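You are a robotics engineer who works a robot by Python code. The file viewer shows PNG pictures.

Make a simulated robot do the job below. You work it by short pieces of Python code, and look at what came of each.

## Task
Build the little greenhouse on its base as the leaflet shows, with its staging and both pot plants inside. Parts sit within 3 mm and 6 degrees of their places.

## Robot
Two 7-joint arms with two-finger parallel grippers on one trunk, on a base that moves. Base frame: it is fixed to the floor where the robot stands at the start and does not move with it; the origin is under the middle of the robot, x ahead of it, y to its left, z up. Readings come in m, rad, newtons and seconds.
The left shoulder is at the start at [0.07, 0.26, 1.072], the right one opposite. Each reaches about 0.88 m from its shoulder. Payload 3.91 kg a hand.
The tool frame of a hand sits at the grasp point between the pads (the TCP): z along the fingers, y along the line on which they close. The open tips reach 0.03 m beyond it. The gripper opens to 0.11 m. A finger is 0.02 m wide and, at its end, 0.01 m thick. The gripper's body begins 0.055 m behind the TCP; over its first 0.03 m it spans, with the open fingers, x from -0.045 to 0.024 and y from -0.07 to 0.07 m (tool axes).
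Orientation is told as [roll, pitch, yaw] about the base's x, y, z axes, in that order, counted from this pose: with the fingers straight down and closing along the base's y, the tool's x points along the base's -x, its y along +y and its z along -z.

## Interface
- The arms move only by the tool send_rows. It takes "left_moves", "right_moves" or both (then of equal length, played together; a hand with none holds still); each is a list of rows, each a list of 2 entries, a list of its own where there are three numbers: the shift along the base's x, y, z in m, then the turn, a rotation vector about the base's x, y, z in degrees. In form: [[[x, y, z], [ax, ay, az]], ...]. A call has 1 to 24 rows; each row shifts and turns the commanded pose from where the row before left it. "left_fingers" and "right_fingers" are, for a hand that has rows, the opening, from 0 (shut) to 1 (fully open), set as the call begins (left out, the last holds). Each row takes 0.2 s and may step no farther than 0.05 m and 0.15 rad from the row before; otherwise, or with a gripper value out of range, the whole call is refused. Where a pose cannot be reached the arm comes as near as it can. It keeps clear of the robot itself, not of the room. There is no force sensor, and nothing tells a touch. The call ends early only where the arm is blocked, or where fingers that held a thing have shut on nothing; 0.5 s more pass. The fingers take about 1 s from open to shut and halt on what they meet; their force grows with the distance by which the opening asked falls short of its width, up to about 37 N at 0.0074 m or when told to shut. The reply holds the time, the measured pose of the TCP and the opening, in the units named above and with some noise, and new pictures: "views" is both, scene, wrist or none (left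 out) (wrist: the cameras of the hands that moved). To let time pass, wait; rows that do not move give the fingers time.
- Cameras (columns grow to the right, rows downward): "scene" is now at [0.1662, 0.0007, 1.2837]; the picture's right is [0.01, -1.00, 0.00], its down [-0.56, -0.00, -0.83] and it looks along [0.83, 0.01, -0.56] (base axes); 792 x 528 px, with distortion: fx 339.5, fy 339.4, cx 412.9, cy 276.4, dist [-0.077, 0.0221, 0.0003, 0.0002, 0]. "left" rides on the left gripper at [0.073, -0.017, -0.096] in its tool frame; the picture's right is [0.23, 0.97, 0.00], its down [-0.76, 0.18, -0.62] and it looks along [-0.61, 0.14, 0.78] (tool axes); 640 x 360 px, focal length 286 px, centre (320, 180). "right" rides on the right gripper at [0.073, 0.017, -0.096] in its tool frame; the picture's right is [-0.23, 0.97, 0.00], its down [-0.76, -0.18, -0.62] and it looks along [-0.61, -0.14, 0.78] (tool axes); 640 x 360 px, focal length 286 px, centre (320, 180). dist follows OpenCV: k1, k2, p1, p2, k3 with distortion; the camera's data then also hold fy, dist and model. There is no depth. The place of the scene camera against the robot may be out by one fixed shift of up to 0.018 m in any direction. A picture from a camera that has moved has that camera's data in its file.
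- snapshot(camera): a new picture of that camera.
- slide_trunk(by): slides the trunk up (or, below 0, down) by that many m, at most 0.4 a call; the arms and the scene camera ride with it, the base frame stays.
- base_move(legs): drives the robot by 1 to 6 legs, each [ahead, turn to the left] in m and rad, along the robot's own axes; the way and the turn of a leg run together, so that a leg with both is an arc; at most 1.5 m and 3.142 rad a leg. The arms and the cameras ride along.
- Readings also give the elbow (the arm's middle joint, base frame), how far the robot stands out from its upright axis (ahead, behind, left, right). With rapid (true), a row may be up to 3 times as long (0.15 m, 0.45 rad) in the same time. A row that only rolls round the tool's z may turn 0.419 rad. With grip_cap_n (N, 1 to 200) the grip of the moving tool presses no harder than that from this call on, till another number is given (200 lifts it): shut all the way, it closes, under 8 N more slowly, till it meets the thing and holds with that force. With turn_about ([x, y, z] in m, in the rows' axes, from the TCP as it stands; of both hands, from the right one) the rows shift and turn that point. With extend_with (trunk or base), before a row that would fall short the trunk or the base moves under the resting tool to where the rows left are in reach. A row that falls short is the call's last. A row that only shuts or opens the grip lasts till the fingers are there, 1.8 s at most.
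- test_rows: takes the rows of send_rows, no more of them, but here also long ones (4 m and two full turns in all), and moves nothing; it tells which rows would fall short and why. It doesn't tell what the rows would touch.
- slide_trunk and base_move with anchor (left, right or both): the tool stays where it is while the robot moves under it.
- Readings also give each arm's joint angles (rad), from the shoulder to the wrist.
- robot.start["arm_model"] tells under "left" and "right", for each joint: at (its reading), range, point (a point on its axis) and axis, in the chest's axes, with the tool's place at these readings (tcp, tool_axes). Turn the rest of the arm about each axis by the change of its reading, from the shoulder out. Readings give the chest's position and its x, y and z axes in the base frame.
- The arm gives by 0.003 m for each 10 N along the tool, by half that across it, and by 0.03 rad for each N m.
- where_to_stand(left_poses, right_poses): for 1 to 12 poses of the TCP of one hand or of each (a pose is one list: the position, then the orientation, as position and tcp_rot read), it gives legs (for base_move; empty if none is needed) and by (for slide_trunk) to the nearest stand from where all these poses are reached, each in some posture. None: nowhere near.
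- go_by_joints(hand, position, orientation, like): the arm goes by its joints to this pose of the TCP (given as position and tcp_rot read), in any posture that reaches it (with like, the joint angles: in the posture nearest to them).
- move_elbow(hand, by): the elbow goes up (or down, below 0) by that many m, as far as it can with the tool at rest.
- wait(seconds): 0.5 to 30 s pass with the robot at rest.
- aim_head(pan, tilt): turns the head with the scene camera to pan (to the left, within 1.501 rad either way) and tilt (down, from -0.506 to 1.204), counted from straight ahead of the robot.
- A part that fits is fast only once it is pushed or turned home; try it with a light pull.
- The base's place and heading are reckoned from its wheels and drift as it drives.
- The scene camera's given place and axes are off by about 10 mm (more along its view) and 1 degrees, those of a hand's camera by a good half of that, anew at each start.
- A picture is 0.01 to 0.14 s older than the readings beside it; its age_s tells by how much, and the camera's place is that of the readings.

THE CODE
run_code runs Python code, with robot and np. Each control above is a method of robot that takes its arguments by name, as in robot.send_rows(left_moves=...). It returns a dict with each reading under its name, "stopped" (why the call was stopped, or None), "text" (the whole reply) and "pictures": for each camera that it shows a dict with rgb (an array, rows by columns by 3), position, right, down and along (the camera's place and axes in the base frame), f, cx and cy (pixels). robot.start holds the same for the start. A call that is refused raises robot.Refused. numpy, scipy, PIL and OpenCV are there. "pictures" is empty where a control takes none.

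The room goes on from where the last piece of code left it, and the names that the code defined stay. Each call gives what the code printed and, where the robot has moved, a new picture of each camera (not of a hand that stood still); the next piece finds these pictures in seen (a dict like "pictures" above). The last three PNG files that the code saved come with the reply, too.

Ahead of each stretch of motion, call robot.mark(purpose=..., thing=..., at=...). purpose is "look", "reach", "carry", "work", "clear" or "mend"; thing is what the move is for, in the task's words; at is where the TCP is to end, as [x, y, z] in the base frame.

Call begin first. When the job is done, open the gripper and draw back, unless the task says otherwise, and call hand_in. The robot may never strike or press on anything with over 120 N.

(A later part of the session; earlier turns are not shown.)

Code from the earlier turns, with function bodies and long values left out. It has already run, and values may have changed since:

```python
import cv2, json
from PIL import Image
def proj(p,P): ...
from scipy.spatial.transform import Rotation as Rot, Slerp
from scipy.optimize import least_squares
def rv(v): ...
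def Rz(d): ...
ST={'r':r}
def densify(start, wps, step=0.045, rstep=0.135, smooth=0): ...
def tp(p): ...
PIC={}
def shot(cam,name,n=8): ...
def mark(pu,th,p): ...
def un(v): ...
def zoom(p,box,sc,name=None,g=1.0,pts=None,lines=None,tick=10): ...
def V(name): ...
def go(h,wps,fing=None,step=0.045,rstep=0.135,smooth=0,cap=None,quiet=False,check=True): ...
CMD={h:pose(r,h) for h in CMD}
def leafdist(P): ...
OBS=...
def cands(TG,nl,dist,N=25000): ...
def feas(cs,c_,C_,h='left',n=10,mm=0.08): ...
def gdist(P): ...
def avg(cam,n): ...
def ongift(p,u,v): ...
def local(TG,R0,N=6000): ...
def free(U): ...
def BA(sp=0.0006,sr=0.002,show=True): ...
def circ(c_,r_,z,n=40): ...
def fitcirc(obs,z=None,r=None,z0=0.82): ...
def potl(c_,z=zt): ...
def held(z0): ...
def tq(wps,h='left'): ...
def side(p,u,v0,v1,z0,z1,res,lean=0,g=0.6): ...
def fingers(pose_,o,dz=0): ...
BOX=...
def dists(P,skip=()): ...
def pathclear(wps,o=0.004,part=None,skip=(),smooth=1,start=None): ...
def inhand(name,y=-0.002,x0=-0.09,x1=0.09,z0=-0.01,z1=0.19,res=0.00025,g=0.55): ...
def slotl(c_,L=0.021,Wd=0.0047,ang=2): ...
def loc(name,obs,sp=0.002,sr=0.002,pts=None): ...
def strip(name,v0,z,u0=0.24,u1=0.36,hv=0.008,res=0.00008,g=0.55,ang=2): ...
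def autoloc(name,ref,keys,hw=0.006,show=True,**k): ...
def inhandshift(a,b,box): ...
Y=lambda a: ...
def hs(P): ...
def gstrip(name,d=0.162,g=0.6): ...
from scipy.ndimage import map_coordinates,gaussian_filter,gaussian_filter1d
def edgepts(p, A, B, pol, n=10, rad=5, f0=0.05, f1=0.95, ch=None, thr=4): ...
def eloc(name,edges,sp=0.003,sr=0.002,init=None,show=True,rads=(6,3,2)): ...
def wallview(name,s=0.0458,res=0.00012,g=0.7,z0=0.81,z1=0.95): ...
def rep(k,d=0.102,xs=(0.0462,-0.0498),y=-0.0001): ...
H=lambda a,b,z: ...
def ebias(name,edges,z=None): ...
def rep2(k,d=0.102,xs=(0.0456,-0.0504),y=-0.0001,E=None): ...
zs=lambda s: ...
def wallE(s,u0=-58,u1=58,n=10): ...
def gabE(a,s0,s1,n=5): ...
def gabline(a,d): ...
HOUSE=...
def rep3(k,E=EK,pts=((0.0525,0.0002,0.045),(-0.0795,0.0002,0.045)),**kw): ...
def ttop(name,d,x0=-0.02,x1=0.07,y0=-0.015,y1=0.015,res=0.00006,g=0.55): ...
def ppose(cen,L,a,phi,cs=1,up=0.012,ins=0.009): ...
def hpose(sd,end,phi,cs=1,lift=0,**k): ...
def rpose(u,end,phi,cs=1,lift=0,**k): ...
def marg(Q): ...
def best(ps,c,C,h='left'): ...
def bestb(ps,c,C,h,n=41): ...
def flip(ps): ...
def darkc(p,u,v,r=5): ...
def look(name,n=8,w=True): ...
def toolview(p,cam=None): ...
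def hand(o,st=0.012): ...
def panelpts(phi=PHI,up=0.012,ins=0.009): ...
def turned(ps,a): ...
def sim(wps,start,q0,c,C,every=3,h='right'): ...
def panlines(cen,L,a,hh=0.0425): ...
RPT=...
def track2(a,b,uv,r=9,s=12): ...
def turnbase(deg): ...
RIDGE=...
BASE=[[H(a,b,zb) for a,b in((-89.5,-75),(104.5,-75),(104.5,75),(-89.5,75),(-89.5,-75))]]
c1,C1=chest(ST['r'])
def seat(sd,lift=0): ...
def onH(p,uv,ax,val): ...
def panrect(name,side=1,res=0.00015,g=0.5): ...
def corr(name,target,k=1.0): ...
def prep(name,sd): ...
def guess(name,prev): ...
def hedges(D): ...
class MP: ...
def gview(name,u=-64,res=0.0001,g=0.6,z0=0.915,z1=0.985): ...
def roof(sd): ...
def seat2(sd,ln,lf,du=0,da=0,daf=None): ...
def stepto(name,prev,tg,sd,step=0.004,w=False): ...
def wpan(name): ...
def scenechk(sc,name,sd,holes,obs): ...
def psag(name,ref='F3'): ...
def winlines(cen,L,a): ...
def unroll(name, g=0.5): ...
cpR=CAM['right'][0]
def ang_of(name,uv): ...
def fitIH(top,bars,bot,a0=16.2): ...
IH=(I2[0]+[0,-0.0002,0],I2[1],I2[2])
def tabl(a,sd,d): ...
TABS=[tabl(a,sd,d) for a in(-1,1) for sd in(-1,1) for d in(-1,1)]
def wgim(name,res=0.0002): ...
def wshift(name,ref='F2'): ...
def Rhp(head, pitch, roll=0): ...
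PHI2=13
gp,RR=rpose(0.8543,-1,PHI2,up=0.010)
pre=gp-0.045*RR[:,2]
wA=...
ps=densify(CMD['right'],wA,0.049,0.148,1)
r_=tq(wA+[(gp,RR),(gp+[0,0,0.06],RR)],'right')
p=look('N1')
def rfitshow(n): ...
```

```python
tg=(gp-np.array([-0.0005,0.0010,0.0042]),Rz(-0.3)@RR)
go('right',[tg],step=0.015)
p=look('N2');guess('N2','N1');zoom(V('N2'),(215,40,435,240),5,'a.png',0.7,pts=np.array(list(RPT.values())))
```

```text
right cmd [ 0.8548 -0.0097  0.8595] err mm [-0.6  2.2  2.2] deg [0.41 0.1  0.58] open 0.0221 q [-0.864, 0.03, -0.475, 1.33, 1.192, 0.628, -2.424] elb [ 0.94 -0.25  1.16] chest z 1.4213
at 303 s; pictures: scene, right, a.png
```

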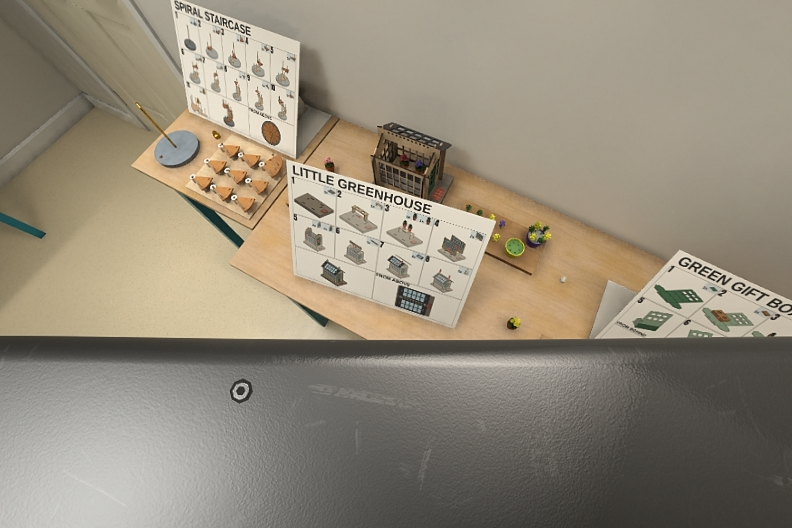

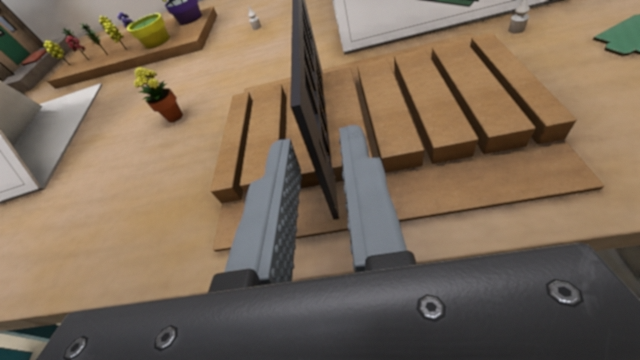

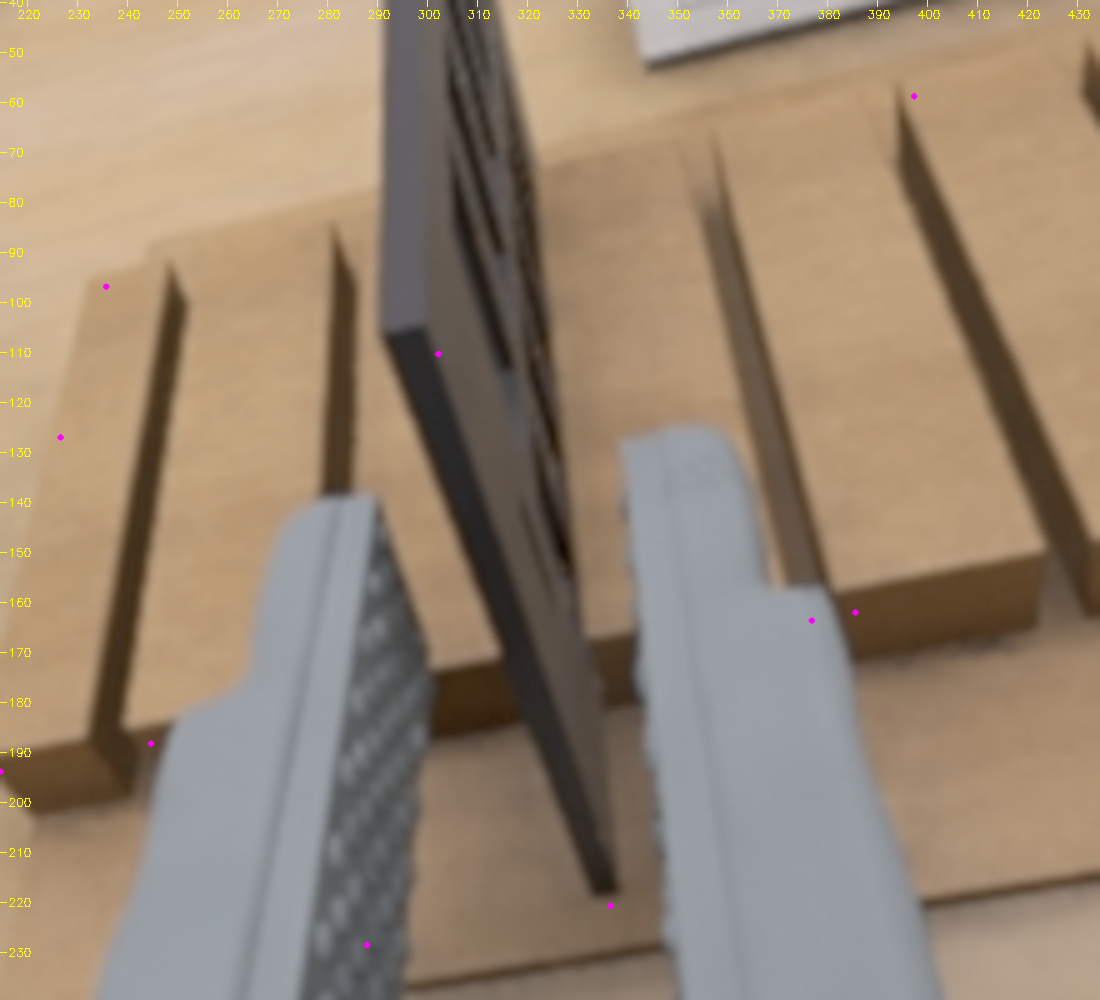

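```python
loc('N2',{'t2':(295.3,105.8),'b2':(332.8,218.6),'k1':(239,185.2),'k3':(380.7,158.2),'k4':(231.8,95.3),'k5':(394,56.5)},sp=0.005,sr=0.008,pts=RPT)
rfitshow('N2');print(gp)
t_,R_=PIC['N2']['fit'];print('near slot in tool',R_.T@(np.array([0.8543,0.0285,0.847])-t_)*1000,'top corner',R_.T@(RPT['t2']-t_)*1000,'L',R_.T@[0,1,0])
t_,R_=PIC['R4']['fit'];print('near slot in tool',R_.T@(np.array([0.8233,0.0285,0.847])-t_)*1000,'top corner',R_.T@(RPT['t1']-t_)*1000,'L',R_.T@[0,1,0])
```

```text
N2 off mm [1.49 0.62 2.38] deg [-0.46 -0.06  0.17] res [-0.2 -0.4 -0.7 -0.5  0.9  0.7  0.5  0.9 -0.1 -0.5 -0.4 -0.1]
N2 fit [ 0.8563 -0.0091  0.8619] d [1.5 0.6 2.4] [-0.46 -0.06  0.17] reading [-0.7  2.3  2.3] [0.35 0.09 0.41]
[ 0.8543 -0.0087  0.8637]
near slot in tool [-5.7635 -2.0901 40.0513] top corner [31.6121 -2.0019 13.6258] L [ 0.2328 -0.0023  0.9725]
near slot in tool [-9.1236 -0.0426 40.9889] top corner [26.9457 -0.2051 12.8068] L [0.279  0.0022 0.9603]
at 303 s; pictures: none, as the robot has not moved
```

```python
go('right',[(CMD['right'][0]+[-0.0028,0,0.0012],CMD['right'][1])])
p=look('N3');guess('N3','N2');zoom(V('N3'),(215,40,435,240),5,'a.png',0.7,pts=np.array(list(RPT.values())))
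print(track2('N2','N3',(295.3,105.8)),track2('N2','N3',(332.8,218.6)))
```

```text
right cmd [ 0.852  -0.0097  0.8607] err mm [-0.6  2.7  2. ] deg [0.35 0.09 0.41] open 0.0221 q [-0.864, 0.028, -0.48, 1.335, 1.194, 0.627, -2.431] elb [ 0.94 -0.25  1.15] chest z 1.4213
[301.6333 106.1333] [336.8 218.6]
at 304 s; pictures: scene, a.png
```

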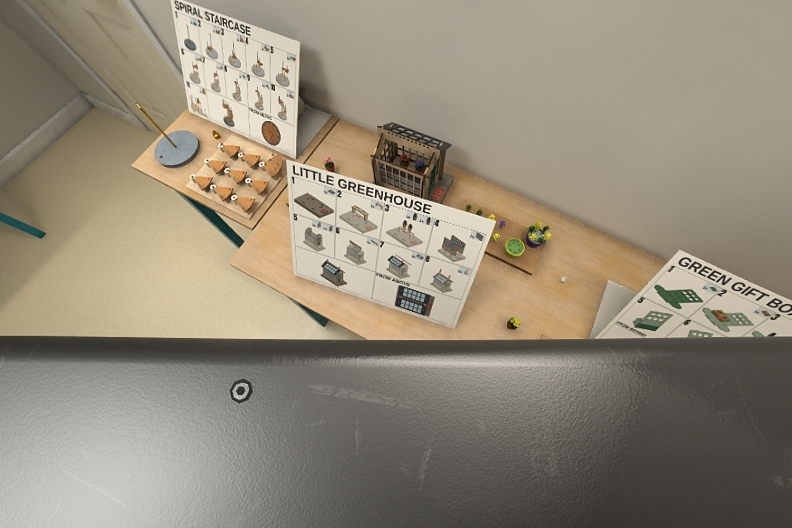

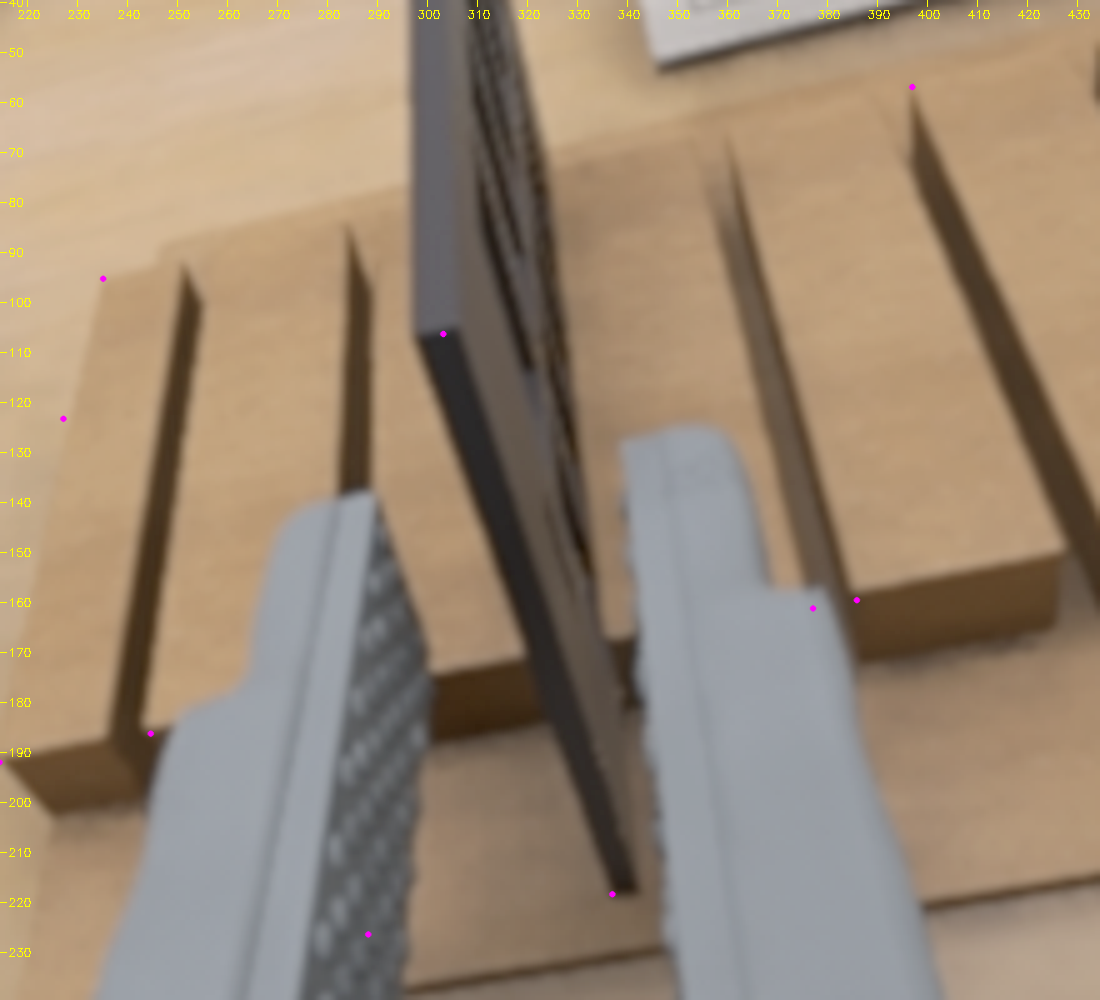

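```python
IH1=IH
go('right',[CMD['right']],fing=0.0)
p=look('N4',w=False)
tgt=hpose(-1,1,PHI2,up=0.009)[0]
mark('carry','second roof panel',tgt)
go('right',[(CMD['right'][0]+[0,0,0.025],CMD['right'][1])],step=0.007)
p=look('N5')
Image.fromarray(np.hstack([zoom(PIC[k],(260,0,400,240),4,None,0.7) for k in('N4','N5')])).save('a.png')
```

```text
right cmd [ 0.852  -0.0097  0.8607] err mm [-0.6  2.6  1.9] deg [0.41 0.06 0.41] open 0.0031 q [-0.864, 0.028, -0.48, 1.335, 1.194, 0.627, -2.431] elb [ 0.94 -0.25  1.15] chest z 1.4213
right cmd [ 0.852  -0.0097  0.8857] err mm [-1.   3.4  2.3] deg [0.46 0.1  0.52] open 0.0031 q [-0.916, 0.07, -0.527, 1.47, 1.201, 0.583, -2.501] elb [ 0.96 -0.26  1.17] chest z 1.4213
at 306 s; pictures: scene, right, a.png
```

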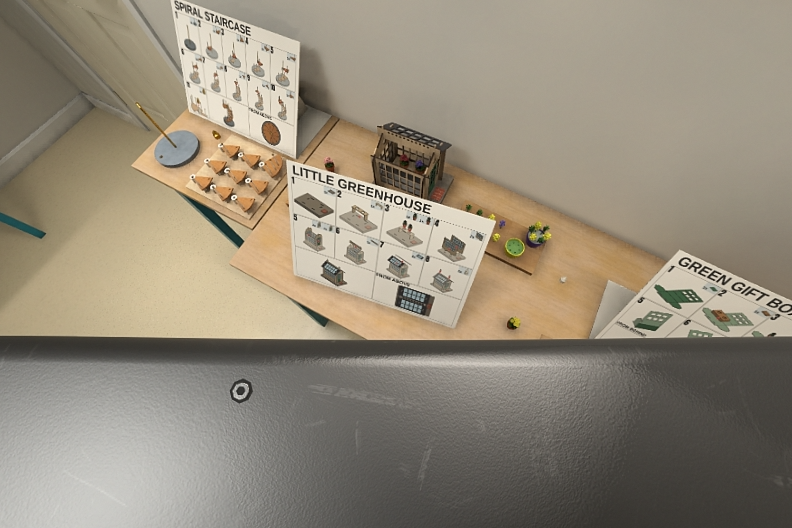

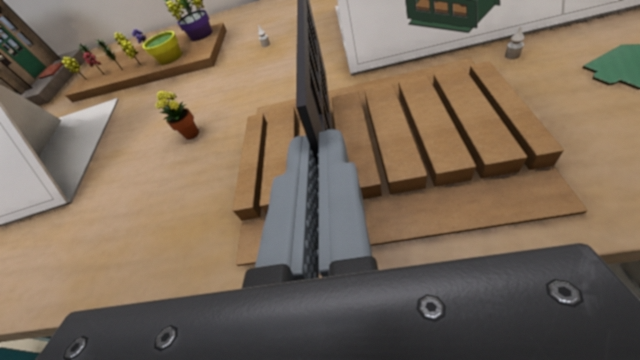

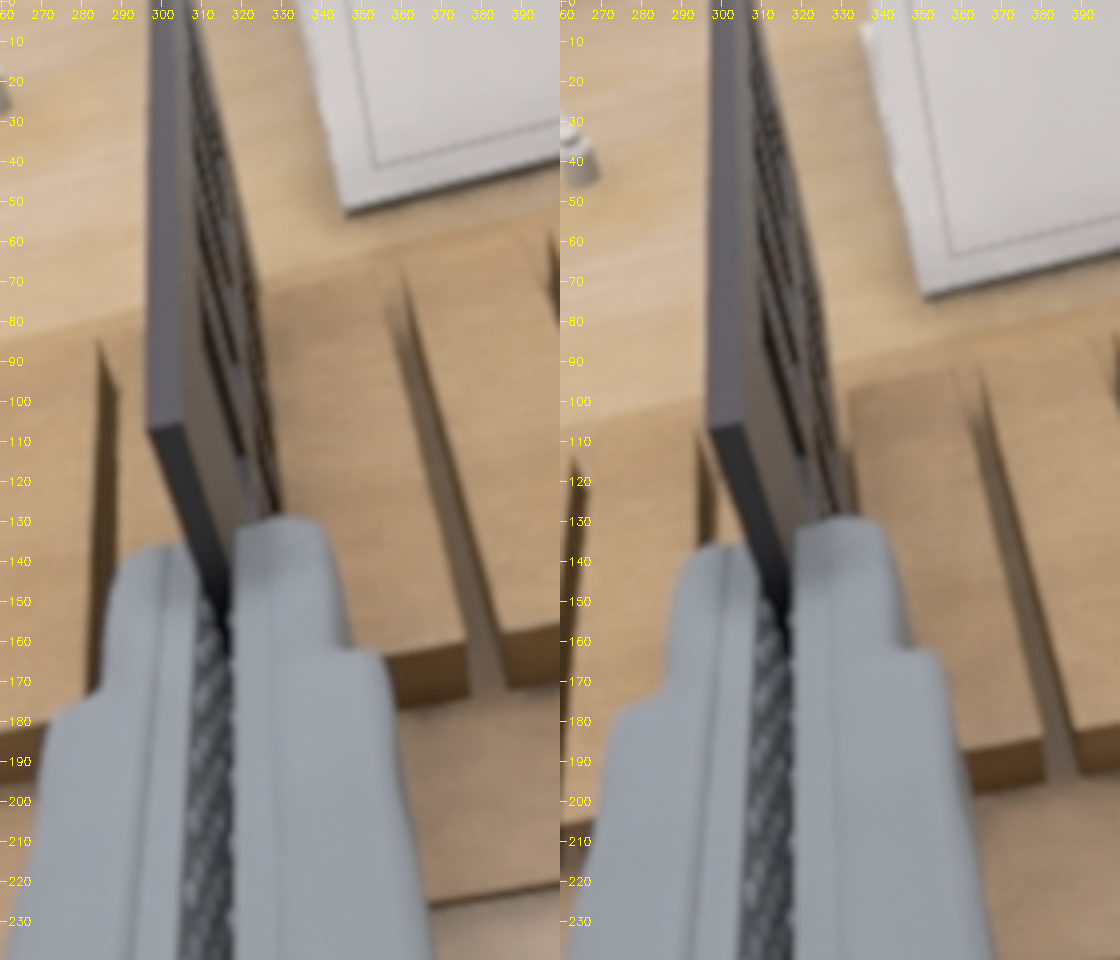

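```python
obs={'t2':(295.3,105.8),'b2':(332.8,218.6),'k1':(239,185.2),'k3':(380.7,158.2),'k4':(231.8,95.3),'k5':(394,56.5)}
o3={k:tuple(track2('N2','N3',v)) for k,v in obs.items()};o3['k1']=(242.7,185.4);o3['k3']=(384.8,158.3);print(o3)
loc('N3',o3,sp=0.005,sr=0.008,pts=RPT)
t_,R_=PIC['N3']['fit'];ns=R_.T@(np.array([0.8543,0.0285,0.847])-t_);L=R_.T@[0,1,0];print(ns*1000,L,np.degrees(np.arctan2(L[0],L[2])))
tc=track2('N3','N5',o3['t2']);print(tc,ang_of('N5',tc),ang_of('N3',o3['t2']),ang_of('N3',o3['b2']))
print('panel1',ang_of('R4',(303,117)),ang_of('R3',(338,220)))
L=un(L*[1,0,1]);IH=(ns*[1,0,1]+0.066*L,L,np.array([L[2],0,-L[0]]))
A=unroll('N5');IHt=IH;IH=IH1;B=unroll('R5');IH=IHt
Image.fromarray(np.hstack([A,B])).save('a.png')
```

```text
{'t2': (np.float64(301.6333333333333), np.float64(106.13333333333333)), 'b2': (np.float64(336.8), np.float64(218.6)), 'k1': (242.7, 185.4), 'k3': (384.8, 158.3), 'k4': (np.float64(234.8), np.float64(95.46666666666667)), 'k5': (np.float64(396.8333333333333), np.float64(56.83333333333333))}
N3 off mm [2.   0.66 1.9 ] deg [-0.42 -0.03  0.2 ] res [-0.1 -0.5 -0.7 -0.4  1.   0.6  0.3  1.  -0.2 -0.4 -0.3 -0.2]
[-6.5019  0.23   40.1771] [ 0.2321 -0.0018  0.9727] 13.42149325935077
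[300.3    105.6333] 22.362162357425287 22.509400428632947 45.75052622918351
panel1 24.592013231880728 46.0607973503602
at 306 s; pictures: a.png
```

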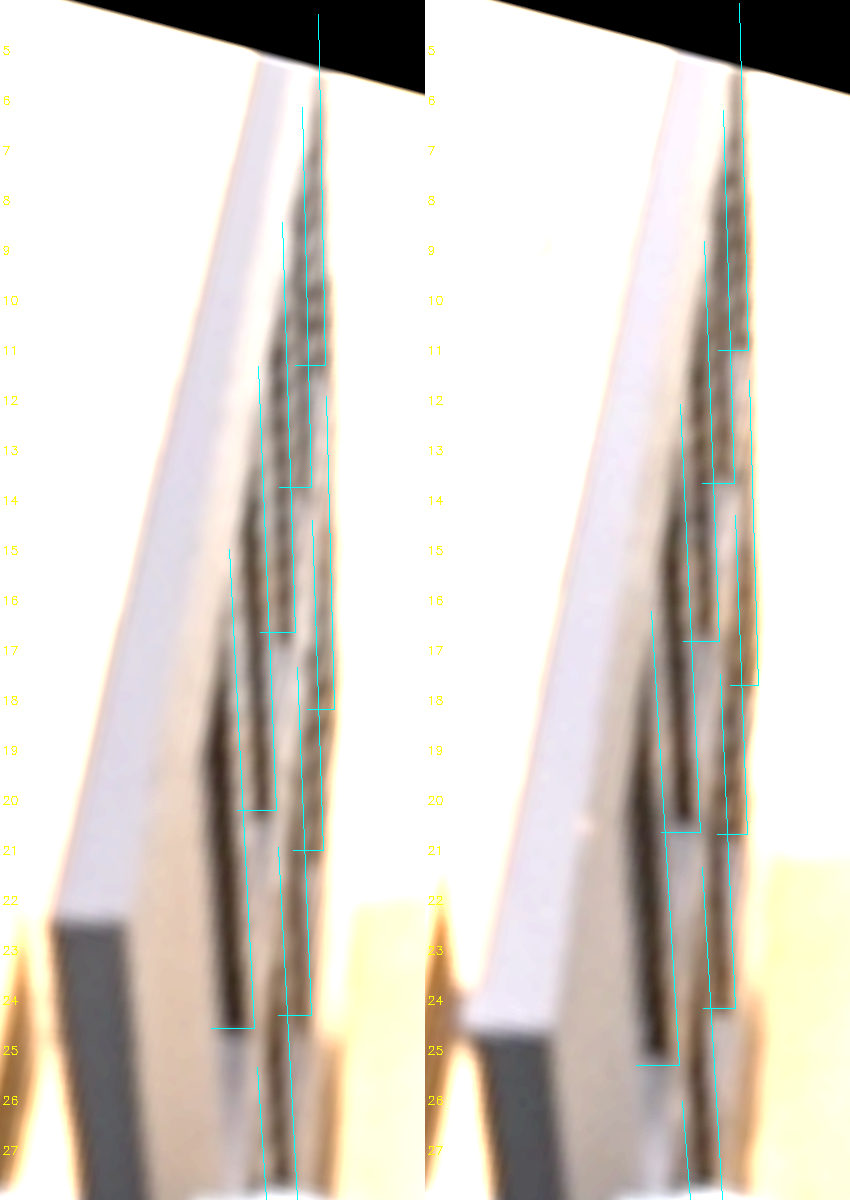

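```python
p=look('N5',32,w=False)
def unroll2(name,t0=8,t1=27,lo=15,hi=110):
    tv=toolview(PIC[name]);cp=tv['position'];th=np.radians(np.arange(t0,t1,0.02));sl=np.arange(-0.175,-0.04,0.0003)
    D=np.stack(np.broadcast_arrays(-np.sin(th)[:,None],sl[None,:],np.cos(th)[:,None]),-1);U=proj(tv,cp+D.reshape(-1,3)*0.1).reshape(len(th),len(sl),2)
    im=cv2.remap(np.ascontiguousarray(tv['rgb']),U[...,0].astype('f4'),U[...,1].astype('f4'),cv2.INTER_CUBIC).astype(float)
    im=np.clip((im-lo)/(hi-lo),0,1);im=(255*im).astype('u1').copy()
    for t in range(t0+1,t1):
        y=int(round((t-t0)/0.02));cv2.putText(im,str(t),(2,y+4),0,0.4,(255,0,0));cv2.line(im,(425,y),(449,y),(255,0,0),1);cv2.line(im,(22,y),(32,y),(255,0,0),1)
    return im
Image.fromarray(np.hstack([unroll2('N5'),unroll2('R5'),unroll2('F1')])).save('a.png')
```

```text
at 306 s; pictures: a.png
```

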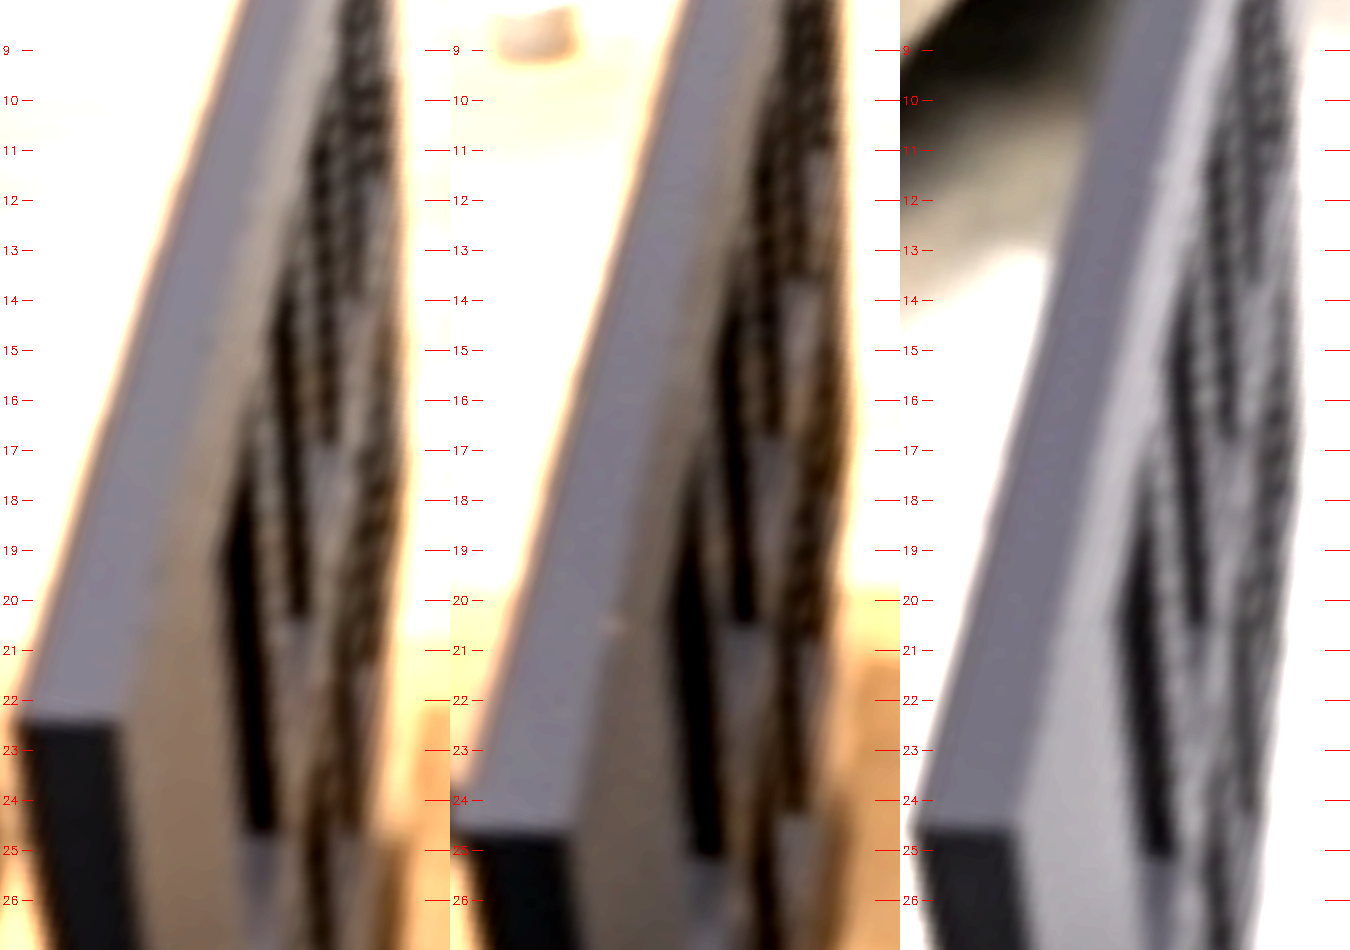

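```python
_=fitIH(24.6,[25.25,20.58,16.75,13.55,10.95],46.0)
IH=fitIH(22.4,[24.77,20.51,16.98,13.92,11.5],45.68,a0=13.4);IH=(IH[0]+[0,-0.0002,0],IH[1],IH[2]);print(IH)
PAN=np.array([IH[0]+l*IH[1]+a*IH[2]+[0,y,0] for l in np.linspace(-.083,.083,15) for a in np.linspace(-.0437,.0437,9) for y in(-.002,.002)])
BOX.pop('roof2',None)
ts,Rs=seat(-1);print(ts,Rs)
W=ts+hand(0.004)@Rs.T;print('max v',W[:,1].max())
OFF=np.array([0.0078,0.005,0]);ER=rv(np.radians([-0.35,-0.4,-0.55]))
th,Rh=seat(-1,0.06);th=th-OFF;Rh=ER.T@Rh
wB=[((0.85,0.0,0.935),CMD['right'][1]),((0.79,0.10,0.965),Rhp(118,14)),((0.68,0.25,1.0),Rhp(143,14)),((0.56,0.335,1.035),Rhp(172,12,-20)),((0.47,0.345,1.04),Rhp(190,9,-48)),(th,Rh)]
print(th,Rh,Rhp(192,8,-56))
qe=sim(wB,CMD['right'],ST['r']['right_joint angles'],c1,C1,every=3)
print(tq(wB+[(ts-OFF,Rh)],'right'));pathclear(wB,0.004,PAN)
```

```text
[-10.75  41.64  16.15  43.73] [0.49 0.77 0.22 0.41] [ 0.1  0.2 -0.5 -0.2 -0.1  0.6 -0.1  0.5 -0.1]
[-8.96 43.28 13.65 44.05] [0.51 0.83 0.22 0.41] [ 0.3  0.4 -0.2 -1.2 -1.3  1.2  0.9  1.1  0.5]
(array([ 0.0066, -0.0002,  0.1074]), array([0.236 , 0.    , 0.9718]), array([ 0.9718,  0.    , -0.236 ]))
[0.4046 0.3806 0.9644] [[-0.2636 -0.02   -0.9644]
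 [ 0.7873  0.5732 -0.2271]
 [ 0.5574 -0.8192 -0.1353]]
max v 0.5156981408065897
[0.398  0.3412 1.0136] [[-0.2672 -0.0312 -0.9631]
 [ 0.7813  0.578  -0.2355]
 [ 0.564  -0.8155 -0.13  ]] [[ 0.0962 -0.2291 -0.9686]
 [-0.8271  0.523  -0.2059]
 [ 0.5538  0.821  -0.1392]]
worst 0.0 32
[-0.98  0.11 -0.56  1.67  1.18  0.52 -2.63] elb [ 0.98 -0.26  1.19] wr [ 0.85 -0.18  0.96] clr [0.395]
[-0.82  0.54 -0.87  1.94  1.15  0.3  -2.82] elb [ 1.08 -0.13  1.18] wr [ 0.87 -0.09  1.  ] clr [0.349]
[-0.48  0.84 -1.02  2.09  0.96  0.03 -2.82] elb [1.1  0.02 1.17] wr [0.85 0.04 1.03] clr [0.257]
[-0.09  0.98 -1.04  2.04  0.57 -0.06 -2.65] elb [1.08 0.12 1.19] wr [0.81 0.17 1.05] clr [0.137]
[ 0.28  0.96 -1.09  1.88  0.18  0.09 -2.67] elb [1.04 0.2  1.2 ] wr [0.76 0.27 1.07] clr [0.062]
[ 0.67  0.87 -1.42  1.68  0.13  0.3  -2.82] elb [0.97 0.26 1.22] wr [0.71 0.34 1.07] clr [0.051]
[ 1.08  0.69 -2.03  1.47  0.49  0.43 -2.78] elb [0.88 0.33 1.26] wr [0.66 0.38 1.07] clr [0.089]
[ 1.04  0.66 -1.95  1.42  0.41  0.46 -2.4 ] elb [0.87 0.32 1.25] wr [0.64 0.38 1.06] clr [0.098]
[ 0.99  0.62 -1.85  1.37  0.32  0.49 -2.03] elb [0.86 0.32 1.24] wr [0.62 0.38 1.06] clr [0.093]
[ 0.94  0.58 -1.74  1.31  0.23  0.53 -1.68] elb [0.85 0.31 1.22] wr [0.6  0.38 1.05] clr [0.09]
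[ 0.89  0.53 -1.64  1.25  0.13  0.57 -1.34] elb [0.83 0.3  1.21] wr [0.59 0.39 1.04] clr [0.087]
[ 0.88  0.52 -1.6   1.22  0.1   0.59 -1.23] elb [0.83 0.3  1.2 ] wr [0.58 0.39 1.04] clr [0.086]
ok
  clear rack 15.7 at [ 0.851 -0.006  0.895]
  clear hridge 30.6 at [0.568 0.327 1.032]
  clear table 31.7 at [ 0.851 -0.006  0.895]
  clear nwall 33.0 at [0.438 0.343 1.028]
at 306 s; pictures: scene
```

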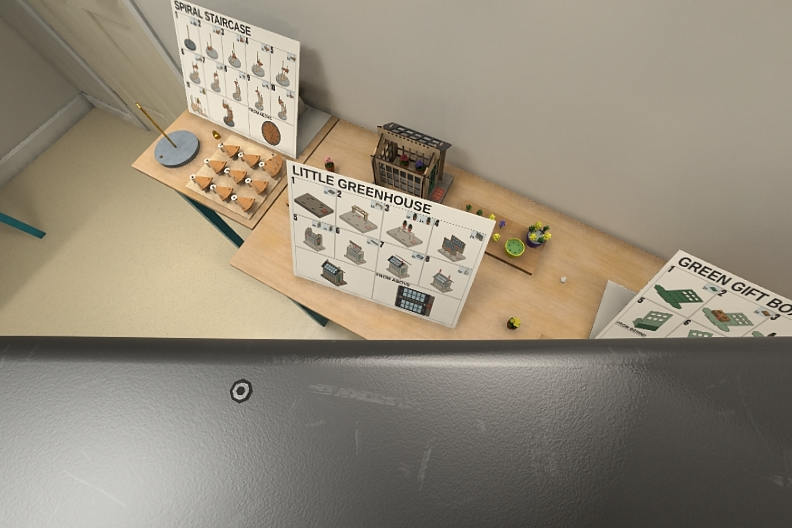

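```python
Image.fromarray(np.hstack([unroll2('N3'),unroll2('N4'),unroll2('N5')])).save('a.png')
Image.fromarray(np.hstack([unroll2('R3'),unroll2('R4'),unroll2('R5')])).save('b.png')
zoom(PIC['R6'],(50,170,180,315),7,'c.png',0.6)
```

```text
at 306 s; pictures: a.png, b.png, c.png
```

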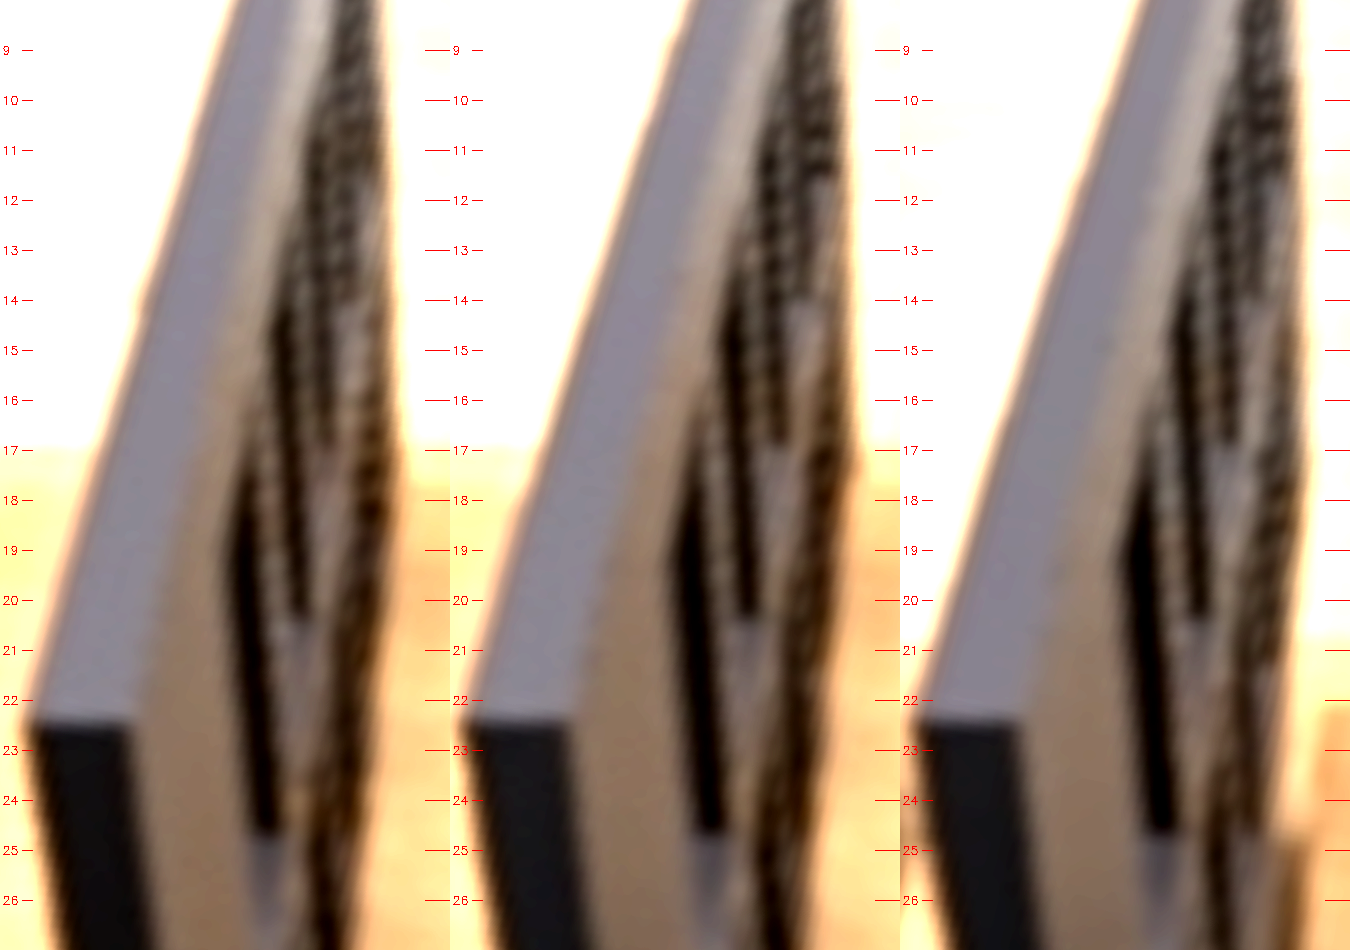

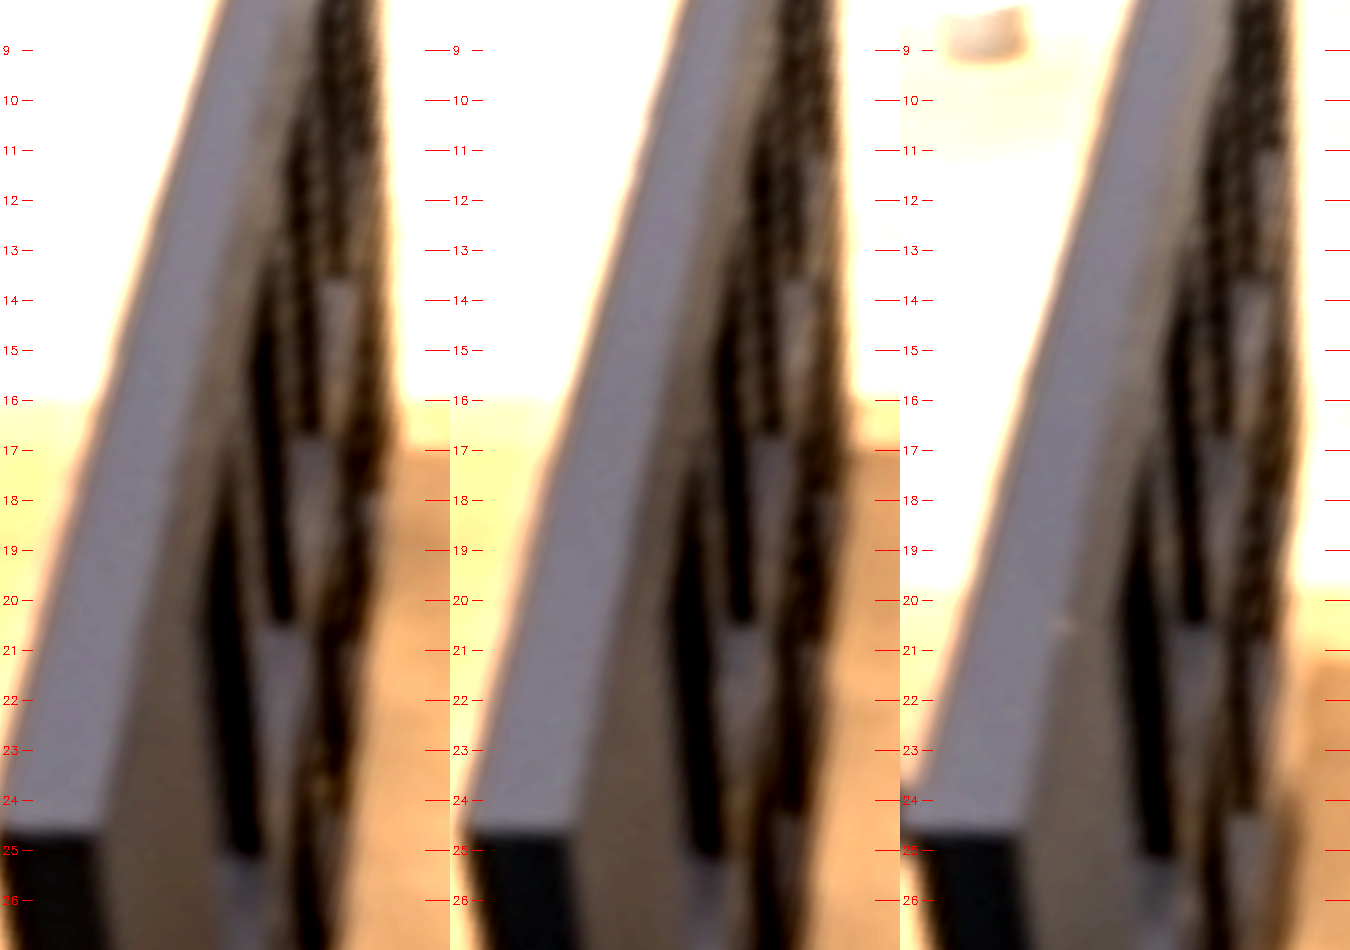

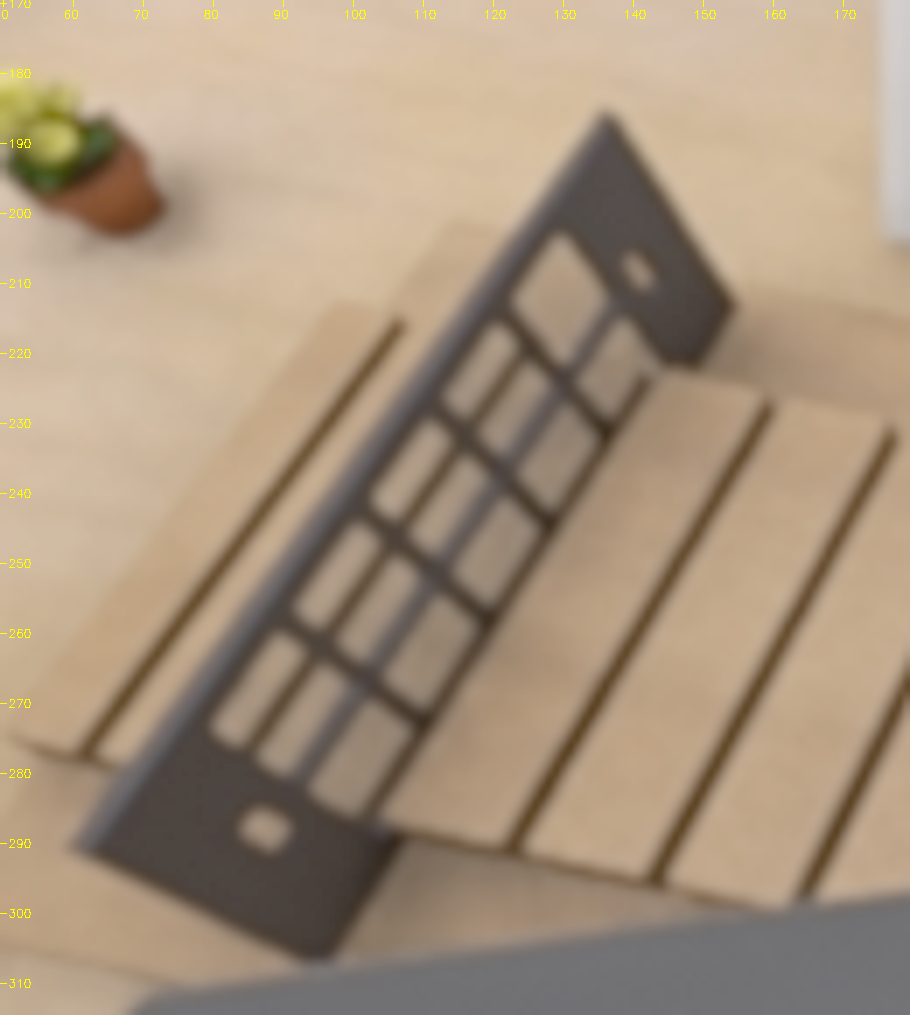

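```python
def unroll3(name,t0,t1,s0,s1,lo=15,hi=170,dt=0.01):
    tv=toolview(PIC[name]);cp=tv['position'];th=np.radians(np.arange(t0,t1,dt));sl=np.arange(s0,s1,np.radians(dt))
    D=np.stack(np.broadcast_arrays(-np.sin(th)[:,None],sl[None,:],np.cos(th)[:,None]),-1);U=proj(tv,cp+D.reshape(-1,3)*0.1).reshape(len(th),len(sl),2)
    im=cv2.remap(np.ascontiguousarray(tv['rgb']),U[...,0].astype('f4'),U[...,1].astype('f4'),cv2.INTER_CUBIC).astype(float)
    im=np.clip((im-lo)/(hi-lo),0,1);im=(255*im).astype('u1').copy()
    for t in range(int(t0)+1,int(t1)):
        y=int(round((t-t0)/dt));cv2.putText(im,str(t),(2,y+4),0,0.4,(255,0,0));cv2.line(im,(22,y),(40,y),(255,0,0),1)
    return im
Image.fromarray(np.hstack([unroll3(k,43,48,-0.125,-0.06) for k in('R3','N2','N3')])).save('a.png')
def angprof(name,t0,t1,s0,s1):
    tv=toolview(PIC[name]);cp=tv['position'];T=np.arange(t0,t1,0.01);th=np.radians(T);sl=np.linspace(s0,s1,9)
    D=np.stack(np.broadcast_arrays(-np.sin(th)[:,None],sl[None,:],np.cos(th)[:,None]),-1);U=proj(tv,cp+D.reshape(-1,3)*0.1).reshape(len(th),len(sl),2)
    g=cv2.remap(np.ascontiguousarray(tv['rgb']).astype('f4').mean(2),U[...,0].astype('f4'),U[...,1].astype('f4'),cv2.INTER_CUBIC).mean(1)
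    d=np.abs(gaussian_filter1d(g,12,order=1,mode='nearest'));return T[d.argmax()].round(2)
print('top',angprof('R3',24,25.3,-0.165,-0.155),angprof('R5',24,25.3,-0.16,-0.15),angprof('N3',21.8,23,-0.157,-0.147),angprof('N5',21.8,23,-0.16,-0.15))
```

```text
top 24.62 24.62 22.46 22.43
at 306 s; pictures: a.png
```

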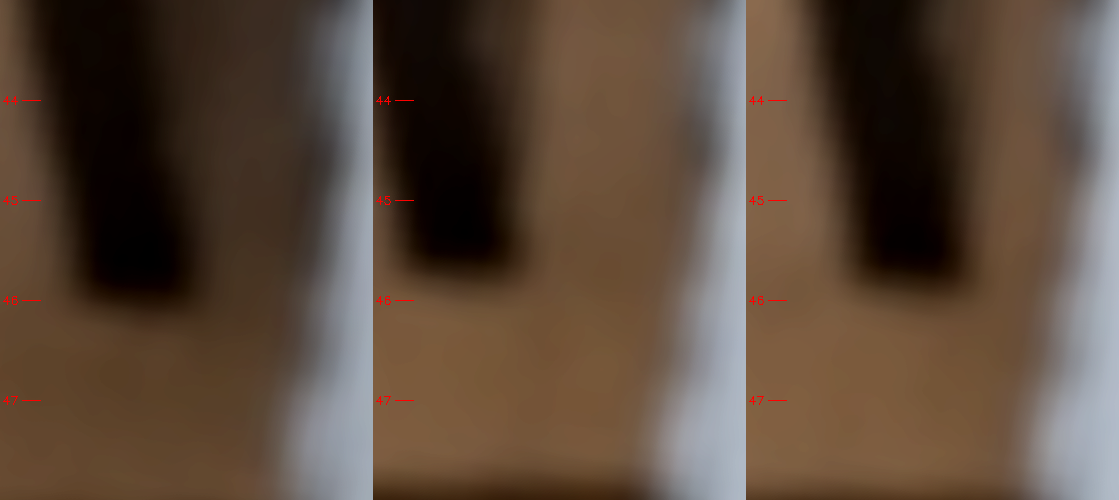

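```python
b1=angprof('R3',45.2,46.8,-0.106,-0.097);b2=angprof('N3',45,46.6,-0.1005,-0.0915);print(b1,b2)
OB=[(24.62,b1,[25.2,20.55,16.72,13.6,11.0]),(22.44,b2-0.02,[24.72,20.48,16.95,13.97,11.57])]
def f(x):
    r=[];hh,aa,lo,ls=x[6:]
    for k in(0,1):
        c=x[3*k:3*k+2];t=np.radians(x[3*k+2]);L=np.array([np.sin(t),np.cos(t)]);a=np.array([np.cos(t),-np.sin(t)])
        A=lambda l,a_:(lambda d:np.degrees(np.arctan2(-d[0],d[1])))(c+(l+66)*L+a_*a-cpR[[0,2]]*1000)
        r+=[(A(-83,hh)-OB[k][0])/0.03,(A(-83,-hh)-OB[k][1])/0.04]+[(A(l*ls+lo,aa)-b)/0.05 for l,b in zip((-37.2,-13.6,10,33.5,57),OB[k][2])]
    return r+[(hh-43.7)/0.3,(aa-1.8)/0.25,lo/0.4,(ls-1)/0.01,(x[2]-16.2)/0.5,(x[5]-x[2]+2.78)/0.12,(x[3]-x[0]-2.6)/0.6,(x[4]-x[1]+0.8)/0.8]
so=least_squares(f,[-10,41,16,-8,42,13.5,43.7,1.8,0,1]);x=so.x;print(x.round(2),np.sqrt(np.diag(np.linalg.inv(so.jac.T@so.jac))).round(2),so.fun.round(1))
```

```text
46.05 45.86
[-10.77  41.61  16.11  -8.31  41.91  13.4   43.68   1.82   0.07   1.  ] [0.42 0.57 0.17 0.41 0.58 0.18 0.28 0.23 0.35 0.01] [ 0.2 -0.6 -0.1  0.2  0.6  0.1 -0.7 -0.2  0.5  0.6 -0.9 -0.8  0.8  0.2
 -0.1  0.1  0.2 -0.2 -0.2  0.6 -0.2  1.4]
at 306 s; pictures: none, as the robot has not moved
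```

```python
t=np.radians(13.4);L=np.array([np.sin(t),0,np.cos(t)]);IH=(np.array([-0.0083,-0.0002,0.0419])+0.066*L,L,np.array([L[2],0,-L[0]]))
PAN=np.array([IH[0]+l*IH[1]+a*IH[2]+[0,y,0] for l in np.linspace(-.083,.083,15) for a in np.linspace(-.0437,.0437,9) for y in(-.002,.002)])
ts,Rs=seat(-1);th,Rh=seat(-1,0.06);th=th-OFF;Rh=ER.T@Rh
wB=[((0.85,0.0,0.935),CMD['right'][1]),((0.795,0.10,0.97),Rhp(116,14)),((0.69,0.25,1.015),Rhp(142,13,5)),((0.57,0.335,1.05),Rhp(170,11,28)),((0.47,0.345,1.045),Rhp(188,9,50)),(th,Rh)]
qe=sim(wB,CMD['right'],ST['r']['right_joint angles'],c1,C1,every=3)
print(tq(wB+[(ts-OFF,Rh)],'right'));pathclear(wB,0.004,PAN)
# leaflet distance
la,lb=np.array([0.138,0.18,1.064]),np.array([0.5615,0.241,1.064])
LP=np.array([la+(lb-la)*s for s in np.linspace(0,1,60)])
print([int(1000*np.linalg.norm((p_+np.r_[PAN,hand(0.004)]@R_.T)[:,None]-LP,axis=2).min()) for p_,R_ in densify(CMD['right'],wB,smooth=1)])
print([int(1000*np.linalg.norm((p_+np.r_[PAN,hand(0.004)]@R_.T)[:,None]-OBS,axis=2).min()) for p_,R_ in densify(CMD['right'],wB,smooth=1)])
```

```text
worst 0.0 18
[-0.98  0.12 -0.56  1.67  1.18  0.52 -2.63] elb [ 0.98 -0.26  1.19] wr [ 0.85 -0.18  0.97] clr [0.394]
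[-0.82  0.56 -0.87  1.97  1.15  0.28 -2.84] elb [ 1.08 -0.13  1.18] wr [ 0.87 -0.09  1.01] clr [0.346]
[-0.49  0.86 -0.98  2.13  0.93  0.01 -2.77] elb [1.1  0.02 1.18] wr [0.86 0.05 1.04] clr [0.246]
[-0.09  1.01 -0.96  2.08  0.47 -0.09 -2.34] elb [1.09 0.13 1.2 ] wr [0.81 0.19 1.07] clr [0.125]
[ 0.3   0.93 -0.97  1.86 -0.01  0.14 -1.88] elb [1.02 0.2  1.19] wr [0.75 0.3  1.08] clr [0.054]
[ 0.57  0.7  -1.02  1.54 -0.32  0.38 -1.59] elb [0.93 0.25 1.17] wr [0.66 0.37 1.07] clr [0.062]
[ 0.69  0.47 -1.1   1.2  -0.41  0.55 -1.58] elb [0.83 0.26 1.16] wr [0.58 0.38 1.04] clr [0.087]
ok
  clear rack 16.7 at [ 0.851 -0.006  0.895]
  clear leaf 30.2 at [0.52  0.34  1.048]
  clear table 32.7 at [ 0.851 -0.006  0.895]
  clear hridge 33.5 at [0.569 0.33  1.047]
[310, 268, 225, 185, 149, 122, 103, 92, 85, 79, 71, 66, 50, 34, 31, 38, 48, 60]
[192, 174, 173, 173, 141, 119, 103, 92, 85, 79, 71, 66, 50, 34, 31, 38, 49, 60]
at 306 s; pictures: scene
```

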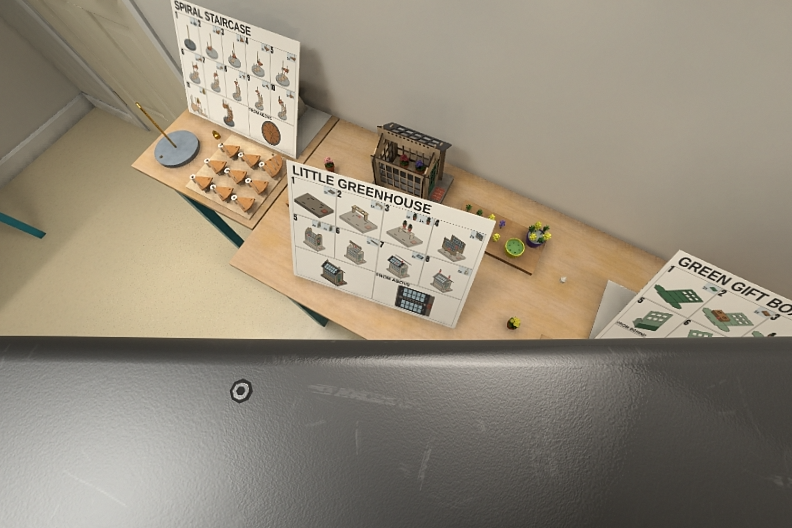

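```python
wB[4]=((0.475,0.35,1.045),Rhp(186,9,50))
mark('carry','second roof panel',ts-OFF)
go('right',wB,step=0.036,rstep=0.11,smooth=1)
p=look('G1',16);sc=shot('scene','scG1',8)
t_,R_=PIC['G1']['cmd'];PIC['G1']['fit']=(t_+OFF,ER@R_)
zoom(V('G1'),(200,0,640,300),3,'a.png',0.7,lines=[HOUSE,TABS,RIDGE,BASE],tick=20)
zoom(V('G1'),(200,0,640,300),3,'b.png',0.7,tick=20)
```

```text
right cmd [0.3969 0.3402 1.0129] err mm [-2.3  2.5  2.6] deg [0.06 0.39 0.16] open 0.0031 q [0.653, 0.422, -0.944, 1.157, -0.579, 0.527, -1.698] elb [0.82 0.25 1.15] chest z 1.4222
at 312 s; pictures: scene, right, a.png, b.png
```

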